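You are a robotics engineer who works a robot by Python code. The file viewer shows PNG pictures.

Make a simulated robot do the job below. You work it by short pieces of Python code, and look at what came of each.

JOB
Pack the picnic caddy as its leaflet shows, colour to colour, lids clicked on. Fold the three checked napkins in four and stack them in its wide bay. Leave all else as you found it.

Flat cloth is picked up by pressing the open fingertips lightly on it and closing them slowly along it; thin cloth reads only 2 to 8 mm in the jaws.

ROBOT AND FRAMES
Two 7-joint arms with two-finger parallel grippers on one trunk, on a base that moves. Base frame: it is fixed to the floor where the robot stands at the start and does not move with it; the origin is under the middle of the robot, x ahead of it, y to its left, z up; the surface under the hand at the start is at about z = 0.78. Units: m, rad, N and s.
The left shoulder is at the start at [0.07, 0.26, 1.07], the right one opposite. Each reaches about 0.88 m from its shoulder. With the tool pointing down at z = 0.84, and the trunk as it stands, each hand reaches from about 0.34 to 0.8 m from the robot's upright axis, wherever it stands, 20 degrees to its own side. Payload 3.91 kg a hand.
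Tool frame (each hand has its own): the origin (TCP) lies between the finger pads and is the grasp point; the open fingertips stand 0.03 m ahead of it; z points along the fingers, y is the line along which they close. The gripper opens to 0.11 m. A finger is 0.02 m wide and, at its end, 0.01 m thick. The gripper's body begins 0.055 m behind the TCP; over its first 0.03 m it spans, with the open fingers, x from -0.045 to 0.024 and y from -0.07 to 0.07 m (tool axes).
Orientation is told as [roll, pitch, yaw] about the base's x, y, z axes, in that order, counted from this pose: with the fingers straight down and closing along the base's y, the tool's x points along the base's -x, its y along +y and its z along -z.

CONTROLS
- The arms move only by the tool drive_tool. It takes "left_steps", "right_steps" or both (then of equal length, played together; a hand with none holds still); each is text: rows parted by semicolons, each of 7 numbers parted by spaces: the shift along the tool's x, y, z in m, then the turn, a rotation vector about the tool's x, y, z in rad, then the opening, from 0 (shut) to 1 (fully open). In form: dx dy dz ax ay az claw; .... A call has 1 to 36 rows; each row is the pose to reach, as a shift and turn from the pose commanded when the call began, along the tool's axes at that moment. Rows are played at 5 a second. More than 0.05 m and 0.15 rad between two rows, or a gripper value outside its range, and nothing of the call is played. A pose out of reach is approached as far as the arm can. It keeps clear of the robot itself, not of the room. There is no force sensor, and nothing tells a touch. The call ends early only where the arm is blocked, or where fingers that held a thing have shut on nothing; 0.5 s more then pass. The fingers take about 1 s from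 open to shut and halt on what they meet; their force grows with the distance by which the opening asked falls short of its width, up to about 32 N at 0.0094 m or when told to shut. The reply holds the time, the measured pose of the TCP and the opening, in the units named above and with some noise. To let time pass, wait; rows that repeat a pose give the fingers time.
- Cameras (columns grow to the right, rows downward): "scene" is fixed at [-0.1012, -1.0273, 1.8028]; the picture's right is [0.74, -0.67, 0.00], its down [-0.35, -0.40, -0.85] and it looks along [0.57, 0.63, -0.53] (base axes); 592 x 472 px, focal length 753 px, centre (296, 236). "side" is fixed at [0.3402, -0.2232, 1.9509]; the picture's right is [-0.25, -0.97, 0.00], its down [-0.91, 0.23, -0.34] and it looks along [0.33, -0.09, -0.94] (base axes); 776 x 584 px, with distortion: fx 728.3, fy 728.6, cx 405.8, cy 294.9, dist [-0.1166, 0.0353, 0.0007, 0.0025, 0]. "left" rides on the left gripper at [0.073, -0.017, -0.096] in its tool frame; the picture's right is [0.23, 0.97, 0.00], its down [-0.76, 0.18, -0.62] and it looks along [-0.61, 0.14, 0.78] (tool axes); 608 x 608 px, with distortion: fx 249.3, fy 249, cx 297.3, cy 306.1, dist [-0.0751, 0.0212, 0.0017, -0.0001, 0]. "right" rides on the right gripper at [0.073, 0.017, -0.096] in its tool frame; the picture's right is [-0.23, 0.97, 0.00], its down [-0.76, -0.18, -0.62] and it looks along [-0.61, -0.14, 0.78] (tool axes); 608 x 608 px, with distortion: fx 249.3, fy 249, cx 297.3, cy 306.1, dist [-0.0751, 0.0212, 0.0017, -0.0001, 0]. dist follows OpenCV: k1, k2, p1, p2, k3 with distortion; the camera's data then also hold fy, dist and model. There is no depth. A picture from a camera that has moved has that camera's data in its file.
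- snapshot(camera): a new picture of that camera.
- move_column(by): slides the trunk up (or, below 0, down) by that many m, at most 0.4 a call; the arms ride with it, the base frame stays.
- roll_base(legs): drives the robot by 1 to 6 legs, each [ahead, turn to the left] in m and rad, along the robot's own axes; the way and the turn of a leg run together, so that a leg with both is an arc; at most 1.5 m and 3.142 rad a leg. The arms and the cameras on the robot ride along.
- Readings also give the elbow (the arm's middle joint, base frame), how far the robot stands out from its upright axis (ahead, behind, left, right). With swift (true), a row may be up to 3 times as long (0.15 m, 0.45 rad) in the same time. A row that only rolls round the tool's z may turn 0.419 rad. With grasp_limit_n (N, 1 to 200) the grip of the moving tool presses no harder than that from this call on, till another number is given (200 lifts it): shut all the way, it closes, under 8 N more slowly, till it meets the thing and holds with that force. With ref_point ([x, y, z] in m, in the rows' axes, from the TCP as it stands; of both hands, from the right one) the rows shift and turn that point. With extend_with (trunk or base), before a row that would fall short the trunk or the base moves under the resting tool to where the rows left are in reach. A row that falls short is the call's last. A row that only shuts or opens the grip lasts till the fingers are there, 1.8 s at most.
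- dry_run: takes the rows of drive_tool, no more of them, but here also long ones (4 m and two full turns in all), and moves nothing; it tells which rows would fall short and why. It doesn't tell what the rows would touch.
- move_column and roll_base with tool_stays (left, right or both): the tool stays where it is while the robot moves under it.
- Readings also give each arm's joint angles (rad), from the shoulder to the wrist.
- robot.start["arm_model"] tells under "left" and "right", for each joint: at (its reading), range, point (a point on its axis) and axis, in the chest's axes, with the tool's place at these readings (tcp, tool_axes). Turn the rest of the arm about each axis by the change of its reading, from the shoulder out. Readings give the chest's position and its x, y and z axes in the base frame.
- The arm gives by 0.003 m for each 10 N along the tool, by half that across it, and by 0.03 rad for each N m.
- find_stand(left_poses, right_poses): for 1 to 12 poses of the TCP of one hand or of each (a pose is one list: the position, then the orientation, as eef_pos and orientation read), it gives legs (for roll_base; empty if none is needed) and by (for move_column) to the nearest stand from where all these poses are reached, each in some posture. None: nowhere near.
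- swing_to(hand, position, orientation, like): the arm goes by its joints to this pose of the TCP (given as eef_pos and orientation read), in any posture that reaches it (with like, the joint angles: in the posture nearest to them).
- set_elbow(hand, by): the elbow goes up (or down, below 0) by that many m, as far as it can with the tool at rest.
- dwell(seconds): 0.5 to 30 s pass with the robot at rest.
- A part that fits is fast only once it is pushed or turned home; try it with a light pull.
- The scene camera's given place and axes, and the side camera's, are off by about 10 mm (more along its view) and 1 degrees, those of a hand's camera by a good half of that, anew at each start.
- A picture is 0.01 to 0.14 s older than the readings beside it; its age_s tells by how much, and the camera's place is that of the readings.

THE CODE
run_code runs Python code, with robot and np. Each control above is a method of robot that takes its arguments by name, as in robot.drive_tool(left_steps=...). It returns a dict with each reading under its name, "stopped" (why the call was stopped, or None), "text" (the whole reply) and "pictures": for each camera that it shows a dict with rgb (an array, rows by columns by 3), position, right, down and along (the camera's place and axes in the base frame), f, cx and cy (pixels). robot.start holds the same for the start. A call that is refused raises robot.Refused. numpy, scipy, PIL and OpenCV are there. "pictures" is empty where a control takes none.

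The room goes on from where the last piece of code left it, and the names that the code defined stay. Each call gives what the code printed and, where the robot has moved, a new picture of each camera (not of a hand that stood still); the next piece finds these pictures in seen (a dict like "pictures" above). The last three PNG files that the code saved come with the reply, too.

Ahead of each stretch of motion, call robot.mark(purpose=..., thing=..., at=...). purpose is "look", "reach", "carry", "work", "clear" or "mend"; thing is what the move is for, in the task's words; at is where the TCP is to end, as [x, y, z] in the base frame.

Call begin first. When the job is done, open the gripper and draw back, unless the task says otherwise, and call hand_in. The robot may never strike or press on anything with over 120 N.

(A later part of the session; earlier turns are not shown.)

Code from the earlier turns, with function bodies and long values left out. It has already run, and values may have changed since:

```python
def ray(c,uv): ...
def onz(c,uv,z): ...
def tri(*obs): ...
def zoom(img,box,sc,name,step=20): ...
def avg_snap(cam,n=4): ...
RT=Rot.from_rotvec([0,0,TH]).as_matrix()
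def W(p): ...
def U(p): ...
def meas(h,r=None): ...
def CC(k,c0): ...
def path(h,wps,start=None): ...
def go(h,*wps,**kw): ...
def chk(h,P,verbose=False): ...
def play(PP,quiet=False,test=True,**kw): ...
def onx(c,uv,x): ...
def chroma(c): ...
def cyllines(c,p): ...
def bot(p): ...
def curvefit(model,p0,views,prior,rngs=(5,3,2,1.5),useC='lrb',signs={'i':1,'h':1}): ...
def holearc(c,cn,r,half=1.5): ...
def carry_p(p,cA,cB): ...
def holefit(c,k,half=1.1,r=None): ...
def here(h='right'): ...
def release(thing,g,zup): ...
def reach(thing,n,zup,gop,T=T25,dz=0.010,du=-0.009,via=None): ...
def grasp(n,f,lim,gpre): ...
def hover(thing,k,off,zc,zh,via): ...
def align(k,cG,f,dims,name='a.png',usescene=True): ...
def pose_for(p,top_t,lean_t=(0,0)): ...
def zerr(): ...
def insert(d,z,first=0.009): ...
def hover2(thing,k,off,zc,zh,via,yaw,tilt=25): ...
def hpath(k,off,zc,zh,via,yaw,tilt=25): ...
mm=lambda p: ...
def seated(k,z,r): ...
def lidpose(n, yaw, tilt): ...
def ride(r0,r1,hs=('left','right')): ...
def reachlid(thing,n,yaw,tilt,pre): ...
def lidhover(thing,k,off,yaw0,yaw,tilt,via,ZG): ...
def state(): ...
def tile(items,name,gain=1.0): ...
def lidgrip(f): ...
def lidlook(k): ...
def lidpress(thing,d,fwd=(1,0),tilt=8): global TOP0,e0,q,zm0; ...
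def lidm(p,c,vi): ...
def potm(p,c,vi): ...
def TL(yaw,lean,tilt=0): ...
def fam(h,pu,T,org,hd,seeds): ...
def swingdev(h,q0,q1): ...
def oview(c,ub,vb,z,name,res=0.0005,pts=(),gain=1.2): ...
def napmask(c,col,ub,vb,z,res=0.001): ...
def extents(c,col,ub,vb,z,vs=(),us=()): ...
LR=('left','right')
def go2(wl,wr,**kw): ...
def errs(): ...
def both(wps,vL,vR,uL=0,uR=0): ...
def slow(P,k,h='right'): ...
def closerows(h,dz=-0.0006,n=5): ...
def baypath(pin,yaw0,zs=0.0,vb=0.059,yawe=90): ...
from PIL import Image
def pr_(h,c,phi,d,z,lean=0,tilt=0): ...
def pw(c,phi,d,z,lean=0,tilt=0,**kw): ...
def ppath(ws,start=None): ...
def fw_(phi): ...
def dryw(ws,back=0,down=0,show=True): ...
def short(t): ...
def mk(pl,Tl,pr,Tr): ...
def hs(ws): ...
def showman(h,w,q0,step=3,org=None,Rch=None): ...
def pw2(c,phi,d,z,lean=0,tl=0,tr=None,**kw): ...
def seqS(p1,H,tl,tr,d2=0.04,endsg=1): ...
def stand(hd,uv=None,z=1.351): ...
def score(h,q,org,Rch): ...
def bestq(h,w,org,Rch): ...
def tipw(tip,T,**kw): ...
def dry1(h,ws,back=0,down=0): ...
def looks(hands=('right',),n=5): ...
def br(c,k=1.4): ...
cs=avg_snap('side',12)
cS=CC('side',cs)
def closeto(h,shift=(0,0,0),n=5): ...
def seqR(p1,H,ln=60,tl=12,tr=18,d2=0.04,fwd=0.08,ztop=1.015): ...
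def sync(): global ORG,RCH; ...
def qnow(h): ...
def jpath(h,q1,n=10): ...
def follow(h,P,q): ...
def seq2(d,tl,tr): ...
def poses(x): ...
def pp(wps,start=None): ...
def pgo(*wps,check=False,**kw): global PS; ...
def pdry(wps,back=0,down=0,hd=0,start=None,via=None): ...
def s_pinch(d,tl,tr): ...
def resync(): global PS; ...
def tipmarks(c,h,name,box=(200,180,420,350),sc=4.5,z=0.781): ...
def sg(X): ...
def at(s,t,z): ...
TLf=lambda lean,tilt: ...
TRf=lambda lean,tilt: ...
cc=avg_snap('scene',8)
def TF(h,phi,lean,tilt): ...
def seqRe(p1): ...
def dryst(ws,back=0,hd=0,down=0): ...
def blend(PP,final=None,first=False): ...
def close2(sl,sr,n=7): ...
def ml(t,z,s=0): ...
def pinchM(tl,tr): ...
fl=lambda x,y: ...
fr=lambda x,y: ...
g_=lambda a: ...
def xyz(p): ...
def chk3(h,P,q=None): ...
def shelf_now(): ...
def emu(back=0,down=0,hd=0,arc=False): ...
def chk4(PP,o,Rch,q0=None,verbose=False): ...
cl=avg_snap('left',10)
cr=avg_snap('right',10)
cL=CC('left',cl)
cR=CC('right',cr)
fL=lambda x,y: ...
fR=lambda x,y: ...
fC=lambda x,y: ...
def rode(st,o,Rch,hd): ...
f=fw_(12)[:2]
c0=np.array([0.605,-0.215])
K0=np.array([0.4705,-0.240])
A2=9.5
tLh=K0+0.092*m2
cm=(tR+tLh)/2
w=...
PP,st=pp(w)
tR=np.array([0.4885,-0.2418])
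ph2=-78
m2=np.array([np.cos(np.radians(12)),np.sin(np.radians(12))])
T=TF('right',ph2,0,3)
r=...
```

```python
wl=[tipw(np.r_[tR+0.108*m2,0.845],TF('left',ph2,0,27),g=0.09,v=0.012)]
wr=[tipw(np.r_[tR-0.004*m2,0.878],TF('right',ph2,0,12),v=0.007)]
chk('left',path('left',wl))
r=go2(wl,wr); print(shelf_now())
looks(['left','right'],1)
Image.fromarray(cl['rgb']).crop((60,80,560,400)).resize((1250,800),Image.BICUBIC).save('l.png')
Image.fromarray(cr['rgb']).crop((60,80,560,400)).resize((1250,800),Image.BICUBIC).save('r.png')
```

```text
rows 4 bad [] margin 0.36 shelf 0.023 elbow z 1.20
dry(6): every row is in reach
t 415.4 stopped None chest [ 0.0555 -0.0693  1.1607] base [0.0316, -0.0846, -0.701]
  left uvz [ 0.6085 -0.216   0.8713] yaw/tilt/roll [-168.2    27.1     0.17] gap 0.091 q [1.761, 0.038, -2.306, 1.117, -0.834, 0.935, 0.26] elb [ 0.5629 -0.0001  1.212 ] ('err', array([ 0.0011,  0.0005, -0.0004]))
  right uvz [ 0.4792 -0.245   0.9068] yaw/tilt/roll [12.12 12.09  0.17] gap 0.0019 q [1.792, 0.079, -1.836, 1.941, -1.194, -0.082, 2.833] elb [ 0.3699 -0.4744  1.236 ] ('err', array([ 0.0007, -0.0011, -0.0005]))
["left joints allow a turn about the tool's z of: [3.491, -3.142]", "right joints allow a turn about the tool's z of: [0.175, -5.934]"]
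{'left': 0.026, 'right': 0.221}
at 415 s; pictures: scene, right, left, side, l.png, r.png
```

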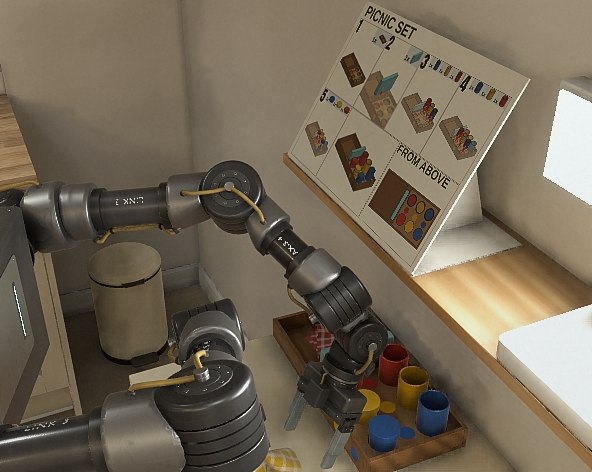

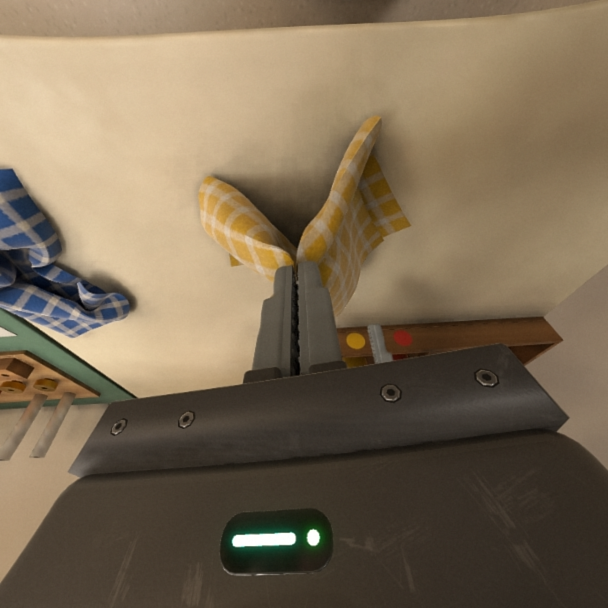

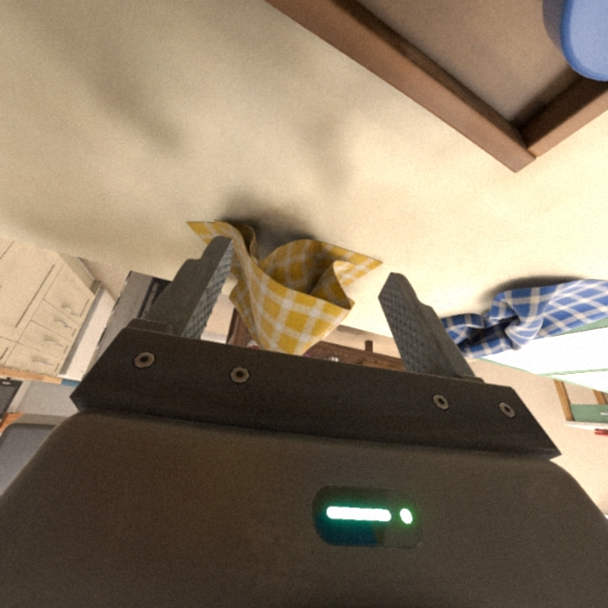

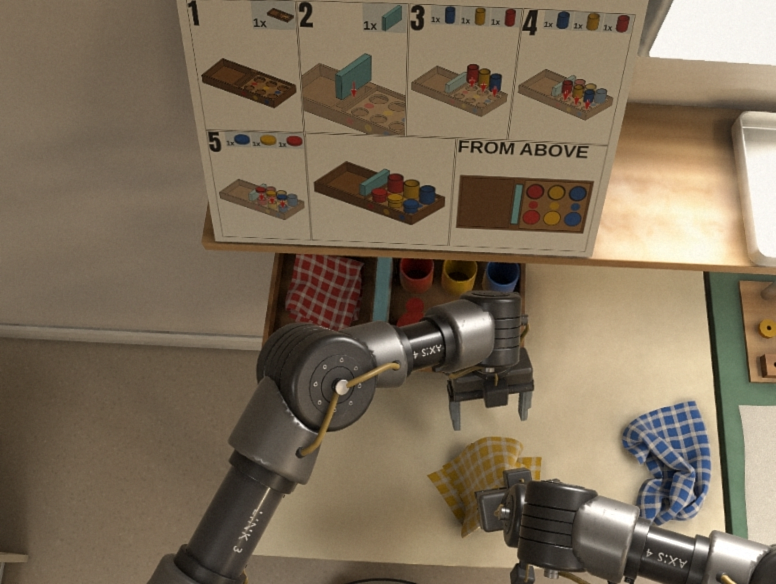

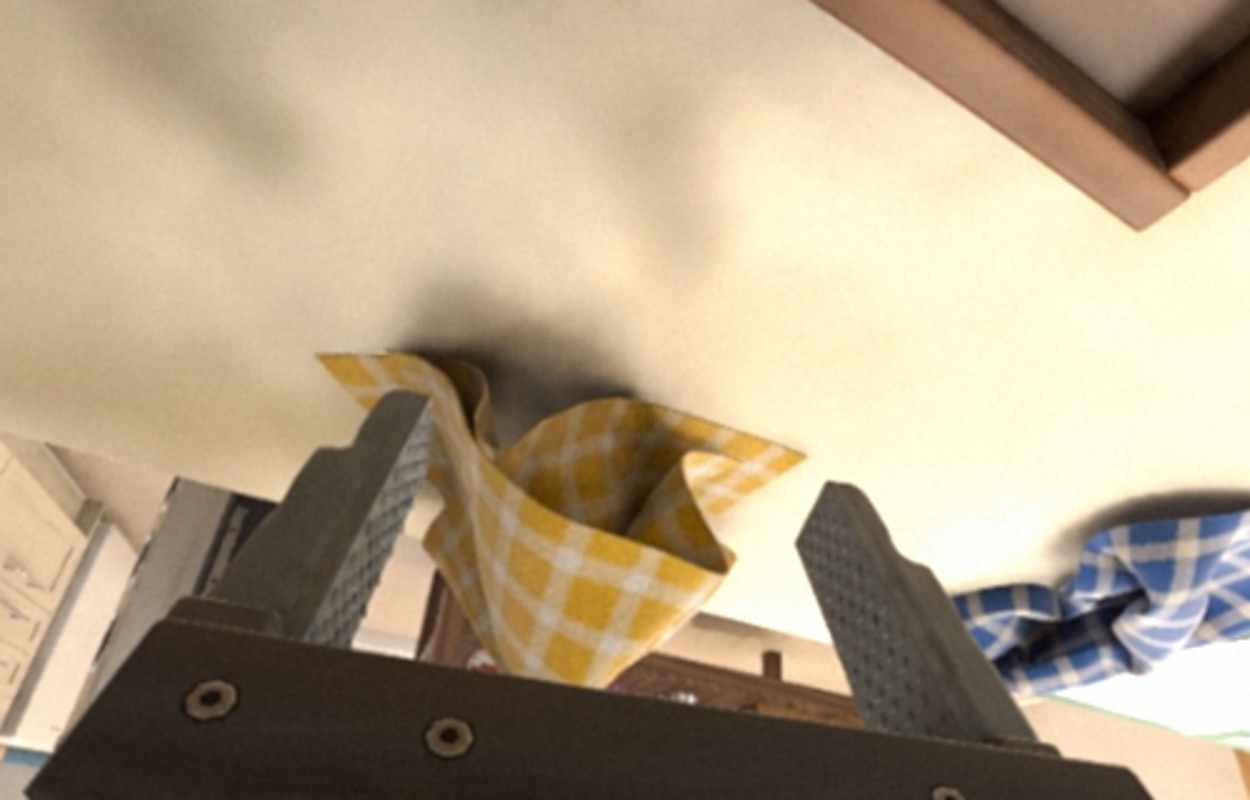

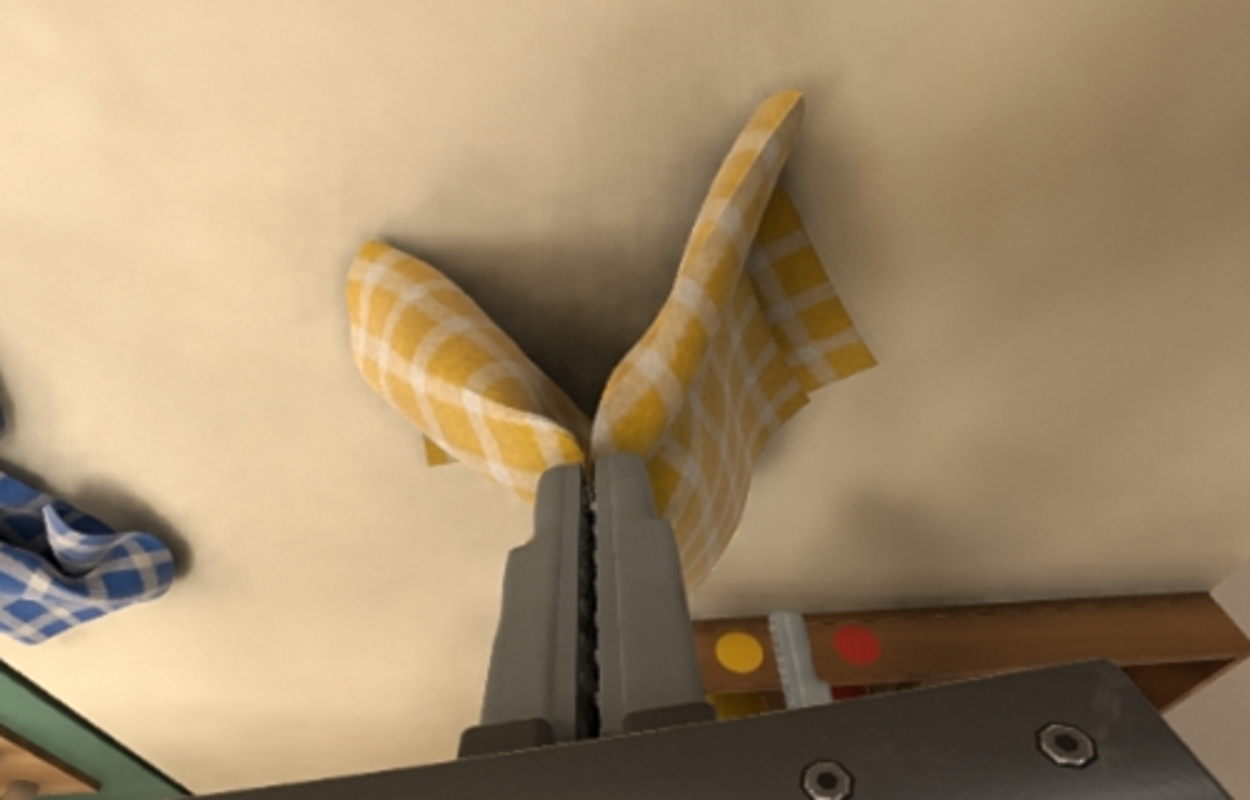

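```python
wl=[tipw(np.r_[tR+0.10*m2,0.848],TF('left',ph2,0,33),g=0.09,v=0.012)]
wr=[tipw(np.r_[tR-0.010*m2,0.902],TF('right',ph2,0,10),v=0.007)]
chk('left',path('left',wl))
r=go2(wl,wr); print(shelf_now())
looks(['left','right'],3)
zoom(g_(cl['rgb']),(190,190,410,370),5.5,'l.png',10)
Image.fromarray(cr['rgb']).crop((160,80,460,350)).resize((900,810),Image.BICUBIC).save('r.png')
zoom(cs['rgb'],(420,410,570,550),7,'s.png',10)
```

```text
rows 1 bad [] margin 0.29 shelf 0.025 elbow z 1.20
dry(4): every row is in reach
t 416.7 stopped None chest [ 0.0555 -0.0693  1.1608] base [0.0316, -0.0846, -0.701]
  left uvz [ 0.6031 -0.2174  0.873 ] yaw/tilt/roll [-168.26   33.      0.29] gap 0.091 q [1.733, 0.033, -2.316, 1.054, -0.822, 1.056, 0.234] elb [ 0.5638 -0.003   1.201 ] ('err', array([ 0.0008,  0.0002, -0.0002]))
  right uvz [ 0.4744 -0.2455  0.9317] yaw/tilt/roll [12.23 10.03 -0.11] gap 0.0019 q [1.841, 0.077, -1.799, 1.943, -1.23, 0.009, 2.843] elb [ 0.3661 -0.4725  1.255 ] ('err', array([ 0.0007, -0.0005,  0.0002]))
["left joints allow a turn about the tool's z of: [3.491, -3.316]", "right joints allow a turn about the tool's z of: [0.175, -5.934]"]
{'left': 0.025, 'right': 0.221}
at 417 s; pictures: scene, right, left, side, l.png, r.png, s.png
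```

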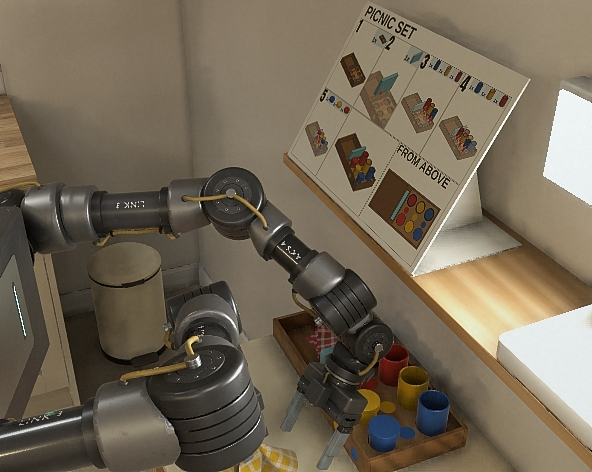

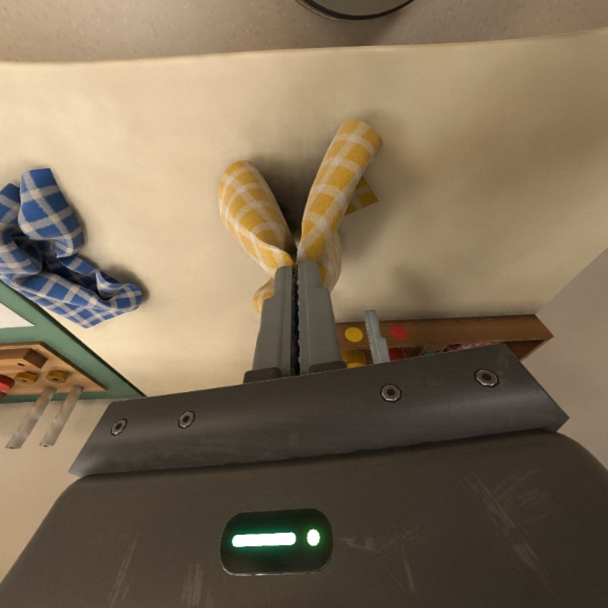

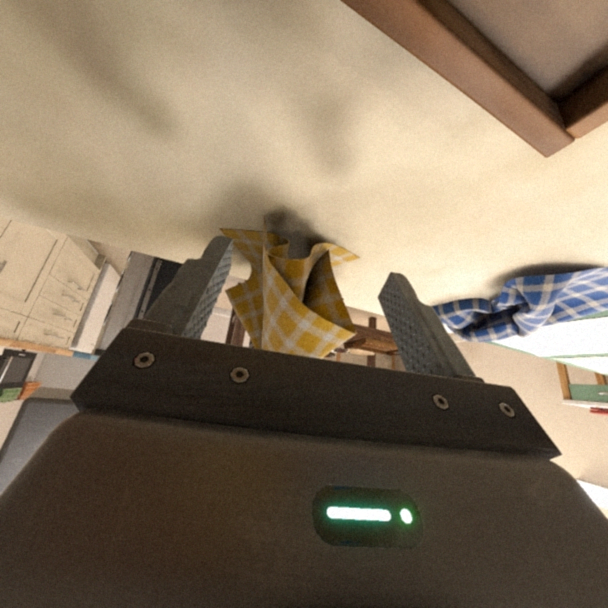

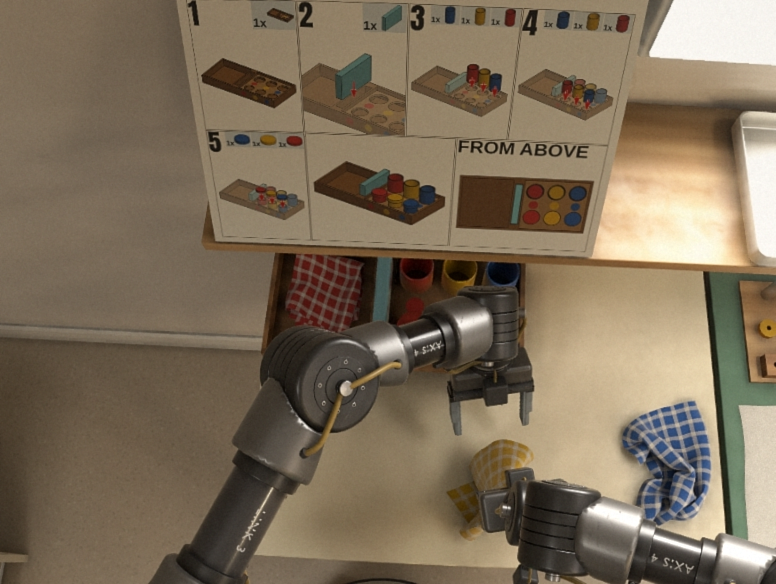

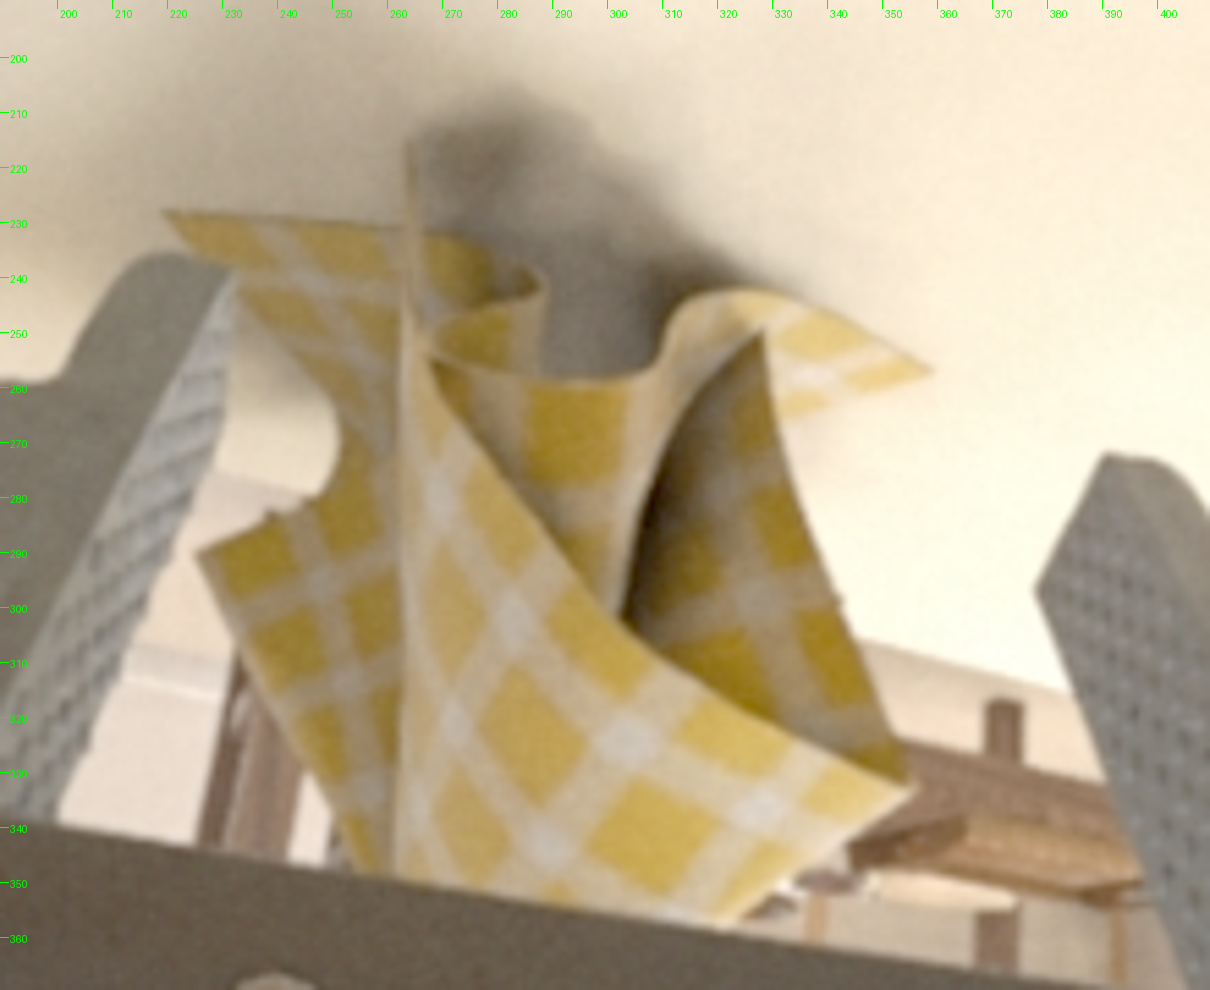

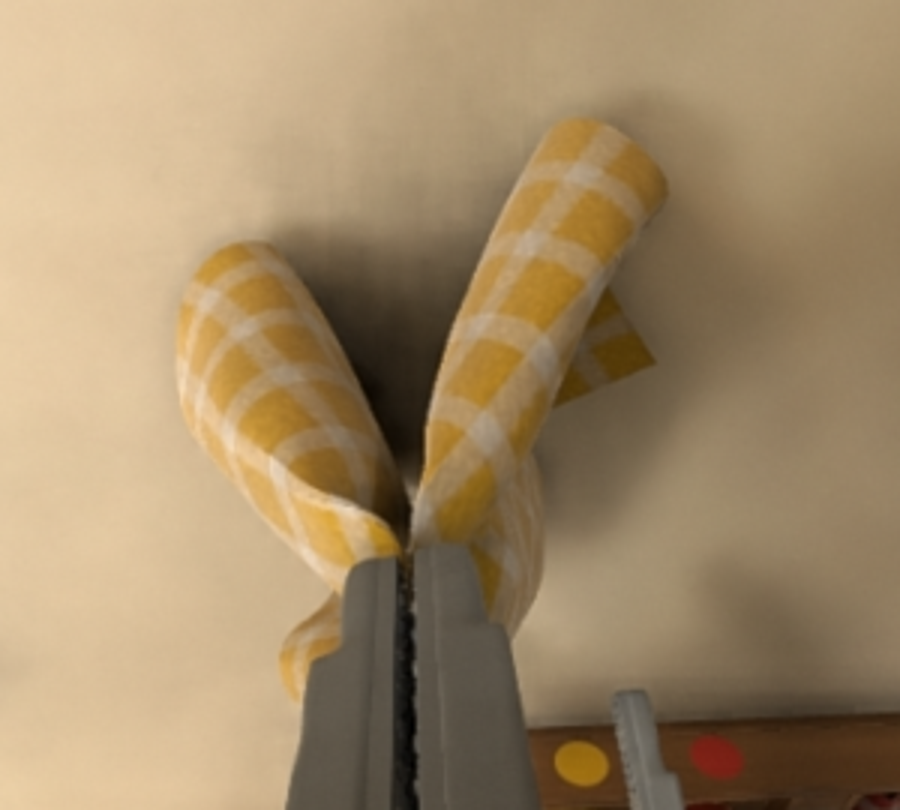

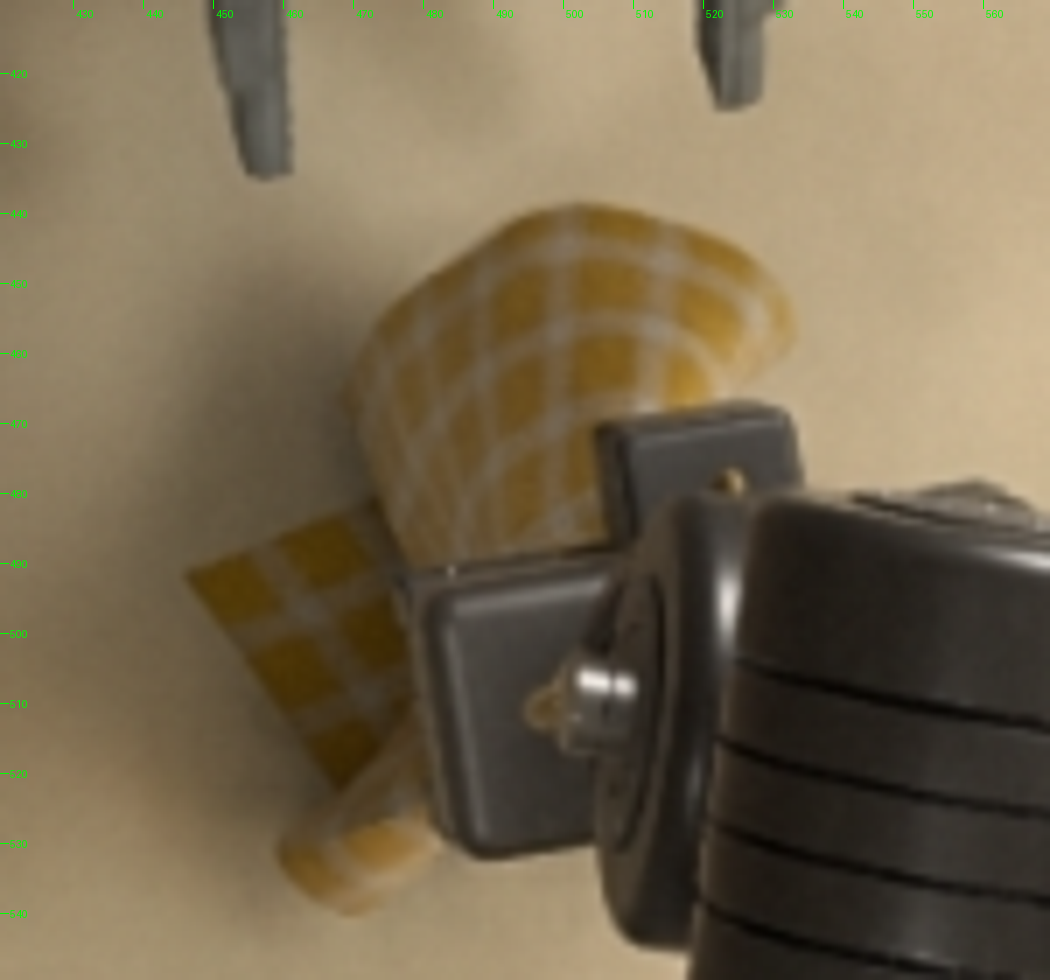

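```python
cl1=avg_snap('left',10); cL1=CC('left',cl1)
fz=lambda x,y:(x/5.5+190-.5,y/5.5+190-.5)
m=np.r_[m2,0]; tipR=U(meas('right')[0]+0.03*meas('right')[1][:,2]); tipL=tipR.copy()
print('right tip',tipR,'cam',xyz(U(cL1['position'])),'left tip',xyz(U(meas('left')[0]+0.03*meas('left')[1][:,2])))
def sph(c,px,C,r):
    o=U(c['position']); d=RT.T@ray(c,px)[0]; b=(o-C)@d; D=b*b-((o-C)@(o-C)-r*r)
    return None if D<0 else (o+d*(-b-np.sqrt(D)),o+d*(-b+np.sqrt(D)))
for nm,px in [('L corner',(165,212)),('R corner',(935,372)),('L foot',(470,238)),('R foot',(740,290))]: print(nm,xyz(U(onz(cL1,fz(*px),0.782))))
for nm,px in [('neckL',(545,288)),('kinkL',(425,340)),('face',(500,373)),('face2',(575,380)),('kinkR',(655,372)),('up apex',(912,790)),('up 6th',(665,665))]:
    print(nm,[xyz(U(onz(cL1,fz(*px),z))).tolist() for z in (0.80,0.81,0.82,0.83)], [xyz(p).tolist() for p in (sph(cL1,fz(*px),tipR,0.118) or [])][:1])
zoom(g_(cc['rgb']),(225,430,315,472),12,'s.png',10)
zoom(cl1['rgb'],(210,205,370,315),7.5,'l.png',10)
```

```text
right tip [ 0.4795 -0.2444  0.9022] cam [0.2369 0.0245 0.916 ] left tip [0.1102 0.0007 0.8478]
L corner [0.0293 0.0796 0.782 ]
R corner [ 0.0288 -0.0596  0.782 ]
L foot [0.0396 0.0275 0.782 ]
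R foot [ 0.041 -0.019  0.782]
neckL [[0.0572, 0.0148, 0.8], [0.0727, 0.0156, 0.81], [0.0882, 0.0164, 0.82], [0.1037, 0.0173, 0.83]] [[0.0682, 0.0154, 0.8071]]
kinkL [[0.0347, 0.0318, 0.8], [0.0522, 0.0312, 0.81], [0.0696, 0.0306, 0.82], [0.087, 0.0299, 0.83]] [[0.0897, 0.0298, 0.8315]]
face [[0.0287, 0.0185, 0.8], [0.0466, 0.019, 0.81], [0.0646, 0.0195, 0.82], [0.0825, 0.02, 0.83]] [[0.0969, 0.0205, 0.838]]
face2 [[0.0313, 0.0058, 0.8], [0.049, 0.0074, 0.81], [0.0668, 0.009, 0.82], [0.0845, 0.0107, 0.83]] [[0.0981, 0.0119, 0.8377]]
kinkR [[0.0392, -0.0064, 0.8], [0.0562, -0.0038, 0.81], [0.0733, -0.0011, 0.82], [0.0903, 0.0016, 0.83]] [[0.0957, 0.0024, 0.8331]]
up apex [[-0.1995, -0.1506, 0.8], [-0.1619, -0.1355, 0.81], [-0.1243, -0.1204, 0.82], [-0.0866, -0.1053, 0.83]] [[0.1138, -0.0249, 0.8832]]
up 6th [[-0.1119, -0.0429, 0.8], [-0.0818, -0.0371, 0.81], [-0.0518, -0.0312, 0.82], [-0.0217, -0.0254, 0.83]] [[0.1149, 0.0009, 0.8754]]
at 417 s; pictures: s.png, l.png
```

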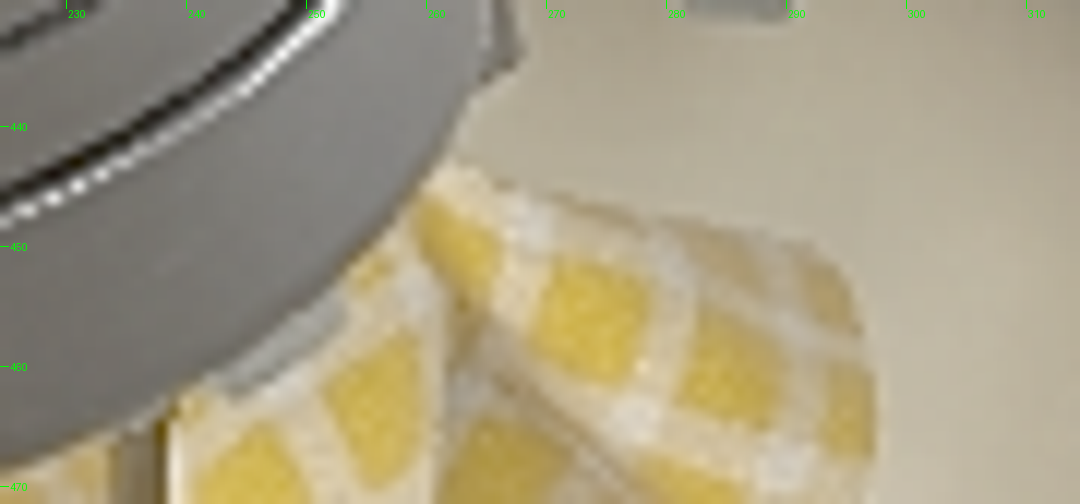

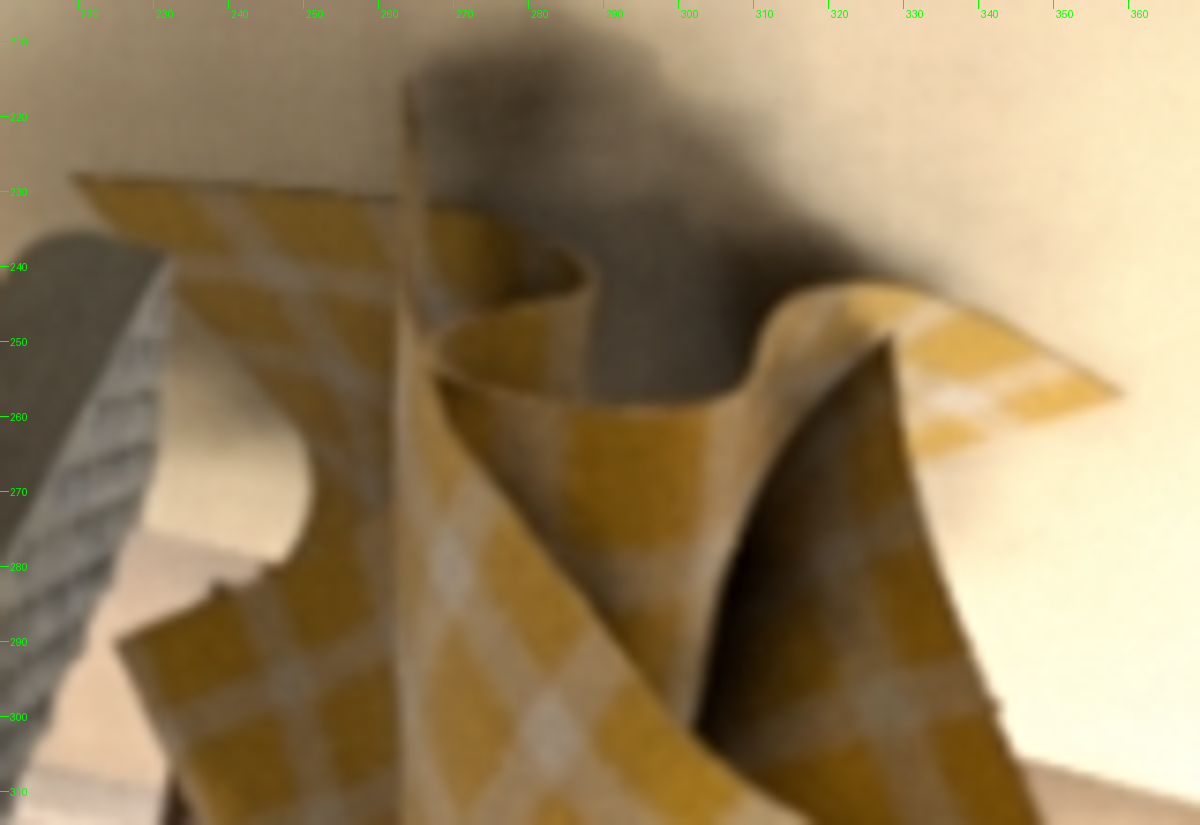

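```python
n2=np.array([-m2[1],m2[0]])
tRn=tR-0.045*m2
wr=[tipw(np.r_[tRn,0.902],TF('right',-75,0,10),v=0.008)]
wl=[tipw(np.r_[tRn+0.128*m2+0.012*n2,0.858],TF('left',-77,0,47),g=0.045,v=0.012)]
PP={'left':path('left',wl),'right':path('right',wr)}
for h in LR: chk(h,PP[h])
chk('left',path('left',wl+[tipw(np.r_[tRn+0.055*m2+0.012*n2,0.812],TF('left',-77,0,50))]))
robot.mark(purpose='mend',thing='yellow checked napkin',at=list(map(float,W(wl[0]['p']))))
r=play(PP); print(shelf_now())
looks(['left','right'],3); cl2=avg_snap('left',10); cL2=CC('left',cl2)
zoom(cl2['rgb'],(200,200,400,360),6,'l.png',10)
Image.fromarray(cr['rgb']).crop((160,80,460,350)).resize((900,810),Image.BICUBIC).save('r.png')
zoom(cs['rgb'],(420,430,570,570),7,'s.png',10)
tipR=U(meas('right')[0]+0.03*meas('right')[1][:,2]); tipL=tipR.copy(); print(tipR,xyz(U(cL2['position'])),U(cL2['position']))
```

```text
rows 3 bad [] margin 0.26 shelf 0.027 elbow z 1.18
rows 5 bad [] margin 0.10 shelf 0.228 elbow z 1.27
rows 7 bad [] margin 0.26 shelf 0.027 elbow z 1.13
dry(5): every row is in reach
t 418.9 stopped None chest [ 0.0554 -0.0689  1.1608] base [0.0316, -0.0846, -0.701]
  left uvz [ 0.5895 -0.2068  0.8784] yaw/tilt/roll [-167.06   46.93    0.4 ] gap 0.0452 q [1.672, 0.065, -2.316, 0.979, -0.798, 1.288, 0.211] elb [0.5698 0.0074 1.178 ] ('err', array([ 0.0009,  0.001 , -0.0001]))
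  right uvz [ 0.4401 -0.2526  0.9317] yaw/tilt/roll [14.81 10.03  0.  ] gap 0.0019 q [1.843, 0.122, -1.785, 2.093, -1.237, -0.023, 2.897] elb [ 0.3585 -0.4877  1.257 ] ('err', array([ 0.0006, -0.0001,  0.0002]))
["left joints allow a turn about the tool's z of: [3.665, -3.491]", "right joints allow a turn about the tool's z of: [0.0, -5.934]"]
{'left': 0.031, 'right': 0.254}
[ 0.4451 -0.2513  0.9022] [0.2672 0.0389 0.8933] [ 0.6984 -0.1576  0.8933]
at 420 s; pictures: scene, right, left, side, l.png, r.png, s.png
```

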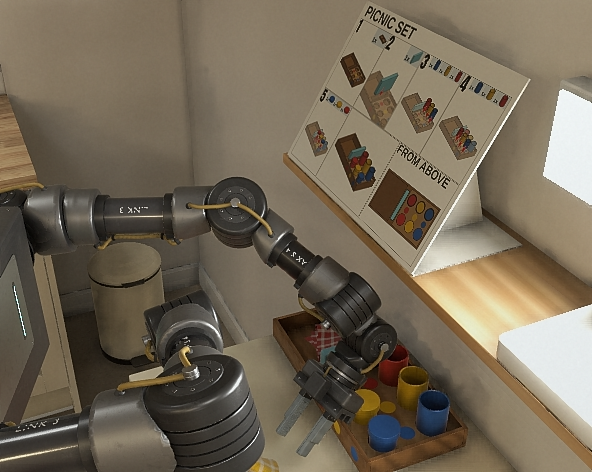

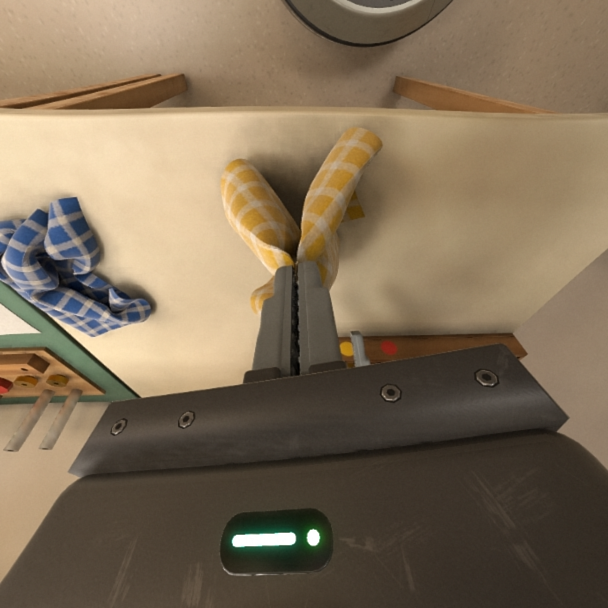

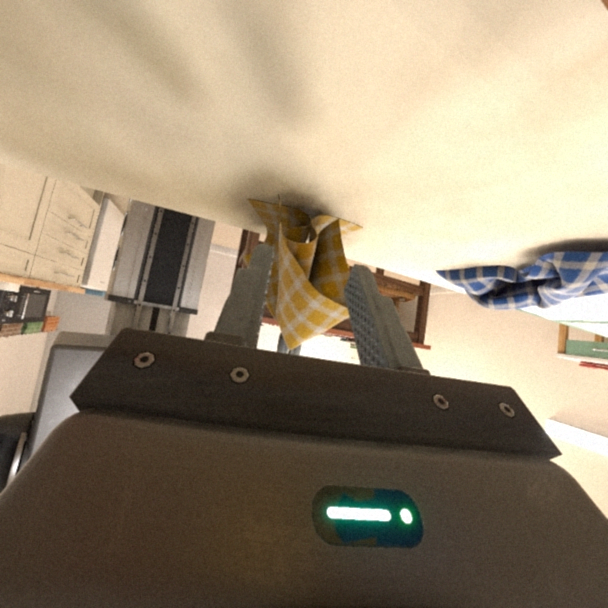

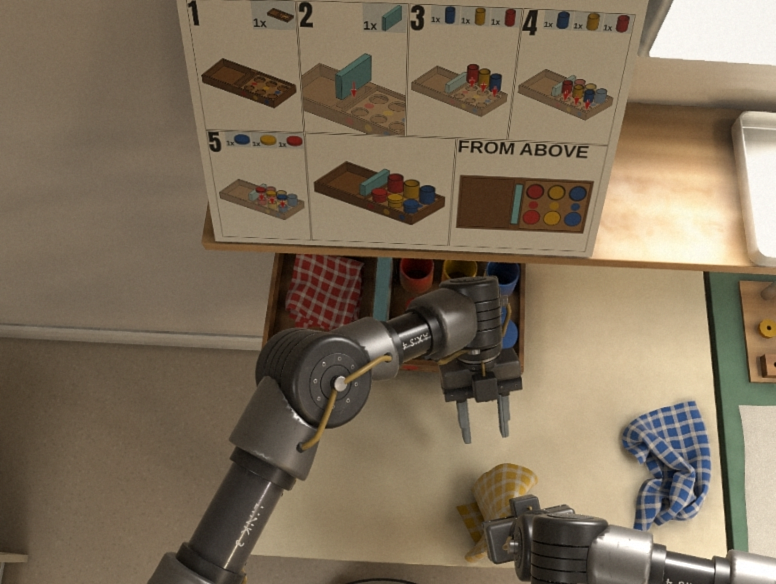

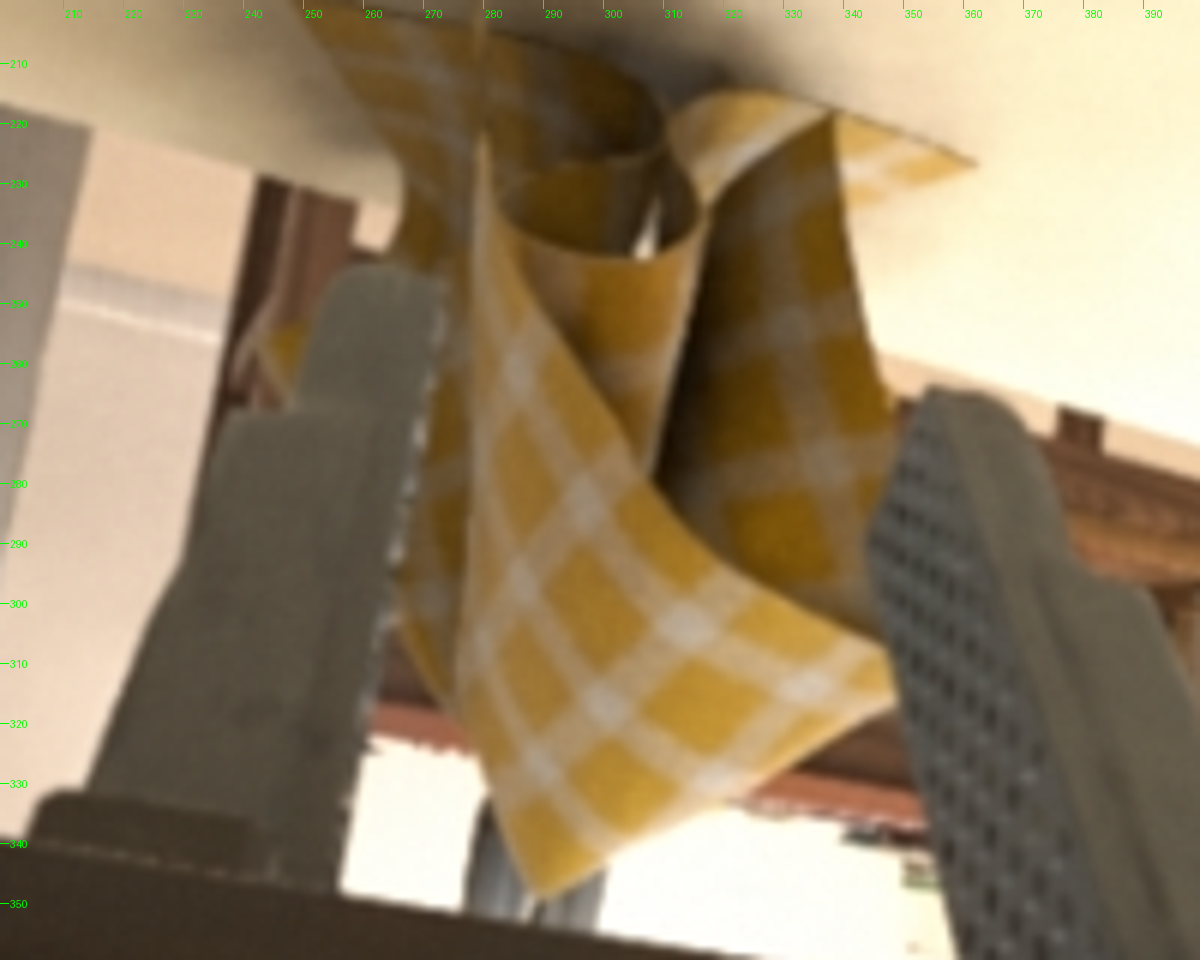

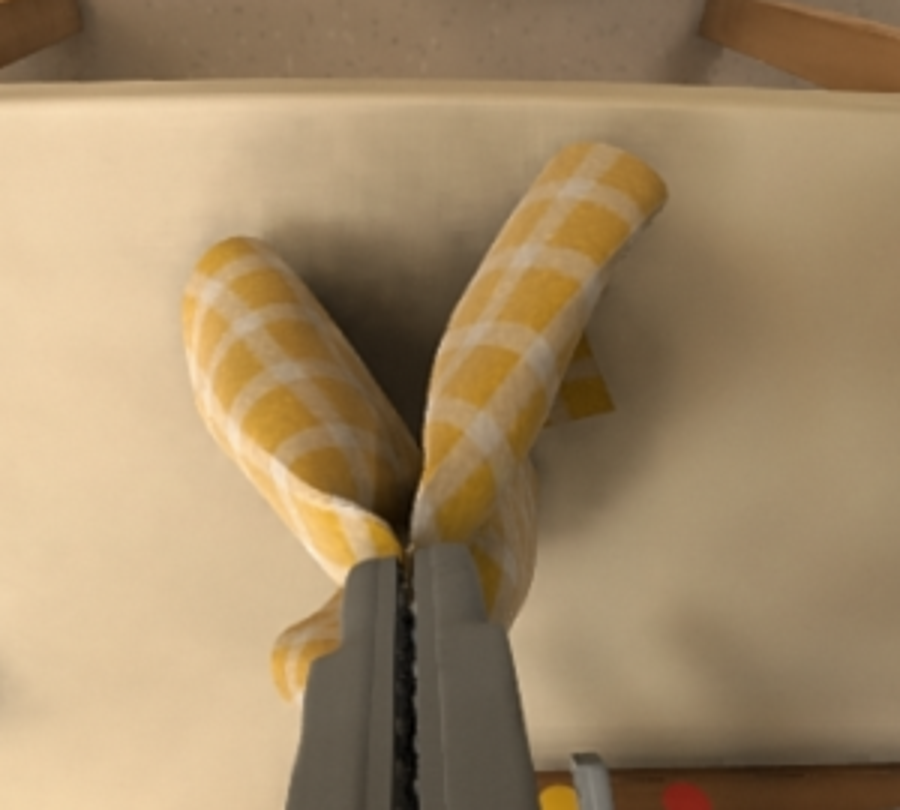

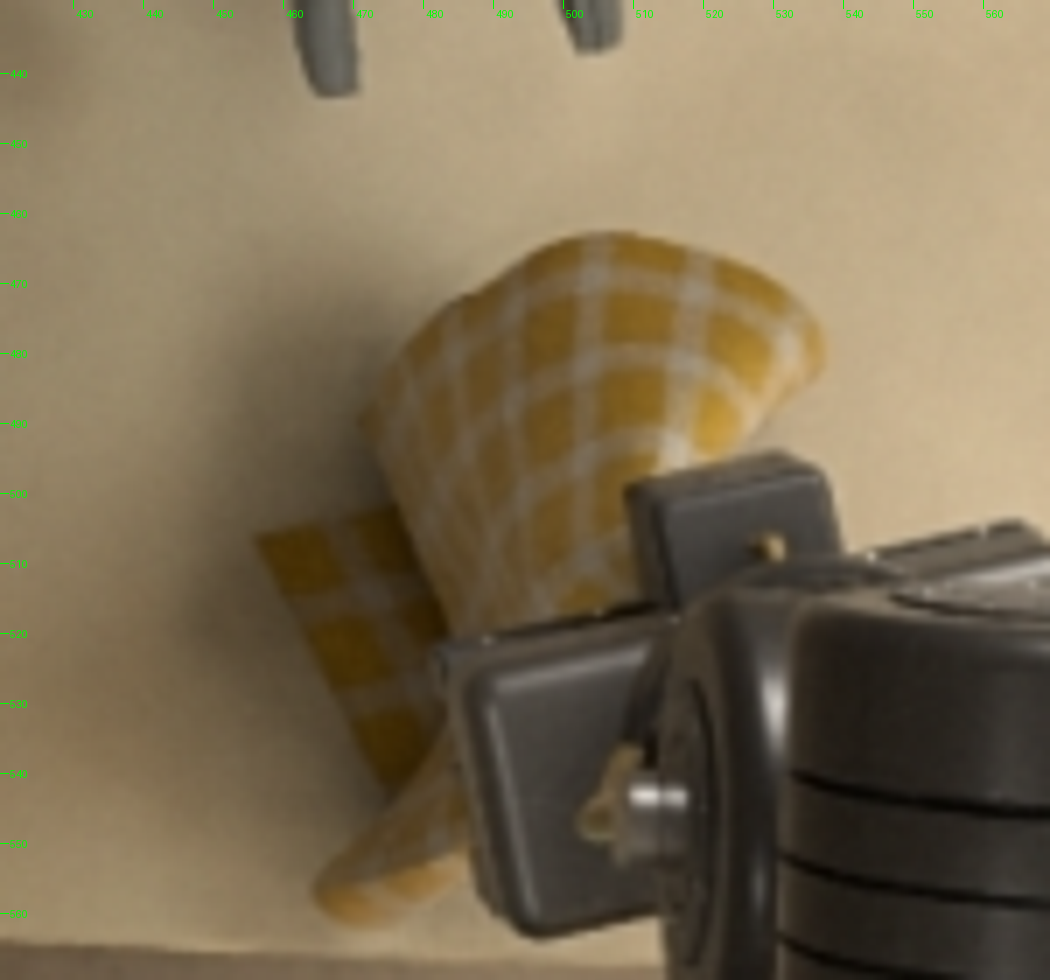

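```python
fz=lambda x,y:(x/6+200-.5,y/6+200-.5); fs=lambda x,y:(x/7+420-.5,y/7+430-.5)
for nm,a,b in [('up5 cross',(583,503),(512,315)),('up6 cross',(686,625),(595,275)),('up7 cross',(805,688),(700,287)),('up6 edge',(720,570),(597,233)),('up7 edge',(848,632),(707,255)),('up5 edge',(615,425),(515,265))]:
    X,e=tri((cL2,fz(*a)),(cS,fs(*b))); print(nm,xyz(U(X)),e)
for nm,px in [('L corner',(247.5,199)),('R corner',fz(980,163))]: print(nm,xyz(U(onz(cL2,px,0.782))))
for nm,px in [('neck',(665,140)),('kinkL',(500,210)),('6th',(555,248)),('top',(630,260)),('7th',(697,220)),('upLcorner',(481,0)),('upLwall',(485,170)),('upRcorner',(835,110)),('upRwall',(860,300))]:
    print(nm,[xyz(U(onz(cL2,fz(*px),z))).tolist() for z in (0.80,0.81,0.82,0.83,0.84)])
print([xyz(U(onz(cS,fs(455,297),z))).tolist() for z in (0.81,0.83,0.85)])
print([xyz(U(onz(cS,fs(362,420),z))).tolist() for z in (0.81,0.83,0.85)])
```

```text
up5 cross [0.0729 0.0125 0.8586] [0.0009, 0.0009]
up6 cross [ 0.077  -0.0036  0.8727] [0.0015, 0.0015]
up7 cross [ 0.0706 -0.0233  0.8777] [0.002, 0.002]
up6 edge [ 0.0858 -0.0057  0.8662] [0.0024, 0.0024]
up7 edge [ 0.0772 -0.0267  0.8699] [0.0027, 0.0027]
up5 edge [0.0837 0.0102 0.8501] [0.0023, 0.0023]
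L corner [0.0389 0.0683 0.782 ]
R corner [ 0.0376 -0.0481  0.782 ]
neck [[0.0579, 0.0084, 0.8], [0.0804, 0.0117, 0.81], [0.1028, 0.015, 0.82], [0.1252, 0.0182, 0.83], [0.1477, 0.0215, 0.84]]
kinkL [[0.0147, 0.0287, 0.8], [0.0418, 0.0298, 0.81], [0.0689, 0.0309, 0.82], [0.0959, 0.032, 0.83], [0.123, 0.0331, 0.84]]
6th [[0.0015, 0.017, 0.8], [0.03, 0.0194, 0.81], [0.0585, 0.0217, 0.82], [0.087, 0.0241, 0.83], [0.1154, 0.0264, 0.84]]
top [[0.0038, 0.0033, 0.8], [0.032, 0.0071, 0.81], [0.0602, 0.0109, 0.82], [0.0885, 0.0147, 0.83], [0.1167, 0.0186, 0.84]]
7th [[0.03, -0.0032, 0.8], [0.0554, 0.0013, 0.81], [0.0808, 0.0058, 0.82], [0.1063, 0.0104, 0.83], [0.1317, 0.0149, 0.84]]
upLcorner [[0.0867, 0.0387, 0.8], [0.106, 0.0387, 0.81], [0.1254, 0.0388, 0.82], [0.1447, 0.0388, 0.83], [0.1641, 0.0388, 0.84]]
upLwall [[0.0312, 0.0329, 0.8], [0.0565, 0.0336, 0.81], [0.0818, 0.0342, 0.82], [0.1071, 0.0349, 0.83], [0.1324, 0.0355, 0.84]]
upRcorner [[0.0798, -0.0106, 0.8], [0.0999, -0.0053, 0.81], [0.12, -0.0, 0.82], [0.1401, 0.0053, 0.83], [0.1601, 0.0106, 0.84]]
upRwall [[0.0095, -0.0393, 0.8], [0.0371, -0.0309, 0.81], [0.0648, -0.0225, 0.82], [0.0924, -0.0142, 0.83], [0.12, -0.0058, 0.84]]
[[0.0829, 0.0168, 0.81], [0.0811, 0.0192, 0.83], [0.0793, 0.0216, 0.85]]
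[[0.0599, 0.0415, 0.81], [0.0585, 0.0434, 0.83], [0.057, 0.0454, 0.85]]
at 420 s; pictures: none, as the robot has not moved
```

```python
tRn=tRn+0.018*n2
wr=[tipw(np.r_[tRn,0.906],TF('right',-61,0,12),v=0.005)]
wl=[tipw(np.r_[tRn+0.118*m2+0.008*n2,0.85],TF('left',-75,0,47),g=0.04,v=0.012)]
PP={'left':path('left',wl),'right':path('right',wr)}
r=play(PP)
looks(['left','right'],3); cl2=avg_snap('left',10); cL2=CC('left',cl2)
zoom(cl2['rgb'],(200,180,400,360),6,'l.png',10)
zoom(cs['rgb'],(400,430,550,570),7,'s.png',10)
tipR=U(meas('right')[0]+0.03*meas('right')[1][:,2]); tipL=tipR.copy(); print(tipR,xyz(U(cL2['position'])),U(cL2['position']))
```

```text
dry(4): every row is in reach
t 421.3 stopped None chest [ 0.0553 -0.0695  1.1614] base [0.0316, -0.0846, -0.701]
  left uvz [ 0.5757 -0.1954  0.8701] yaw/tilt/roll [-165.28   46.81    0.17] gap 0.0393 q [1.658, 0.143, -2.227, 1.101, -0.827, 1.162, 0.239] elb [0.579  0.0337 1.176 ] ('err', array([ 0.    ,  0.0001, -0.0004]))
  right uvz [ 0.4359 -0.2367  0.9353] yaw/tilt/roll [29.02 11.92 -0.  ] gap 0.0019 q [1.847, 0.12, -1.778, 2.115, -1.189, -0.04, 2.677] elb [ 0.3582 -0.4868  1.259 ] ('err', array([ 0.0006, -0.0001, -0.    ]))
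["left joints allow a turn about the tool's z of: [3.665, -3.316]", "right joints allow a turn about the tool's z of: [0.349, -5.76]"]
[ 0.4413 -0.2337  0.9059] [0.2557 0.0388 0.8855] [ 0.6834 -0.1425  0.8855]
at 421 s; pictures: scene, right, left, side, l.png, s.png
```

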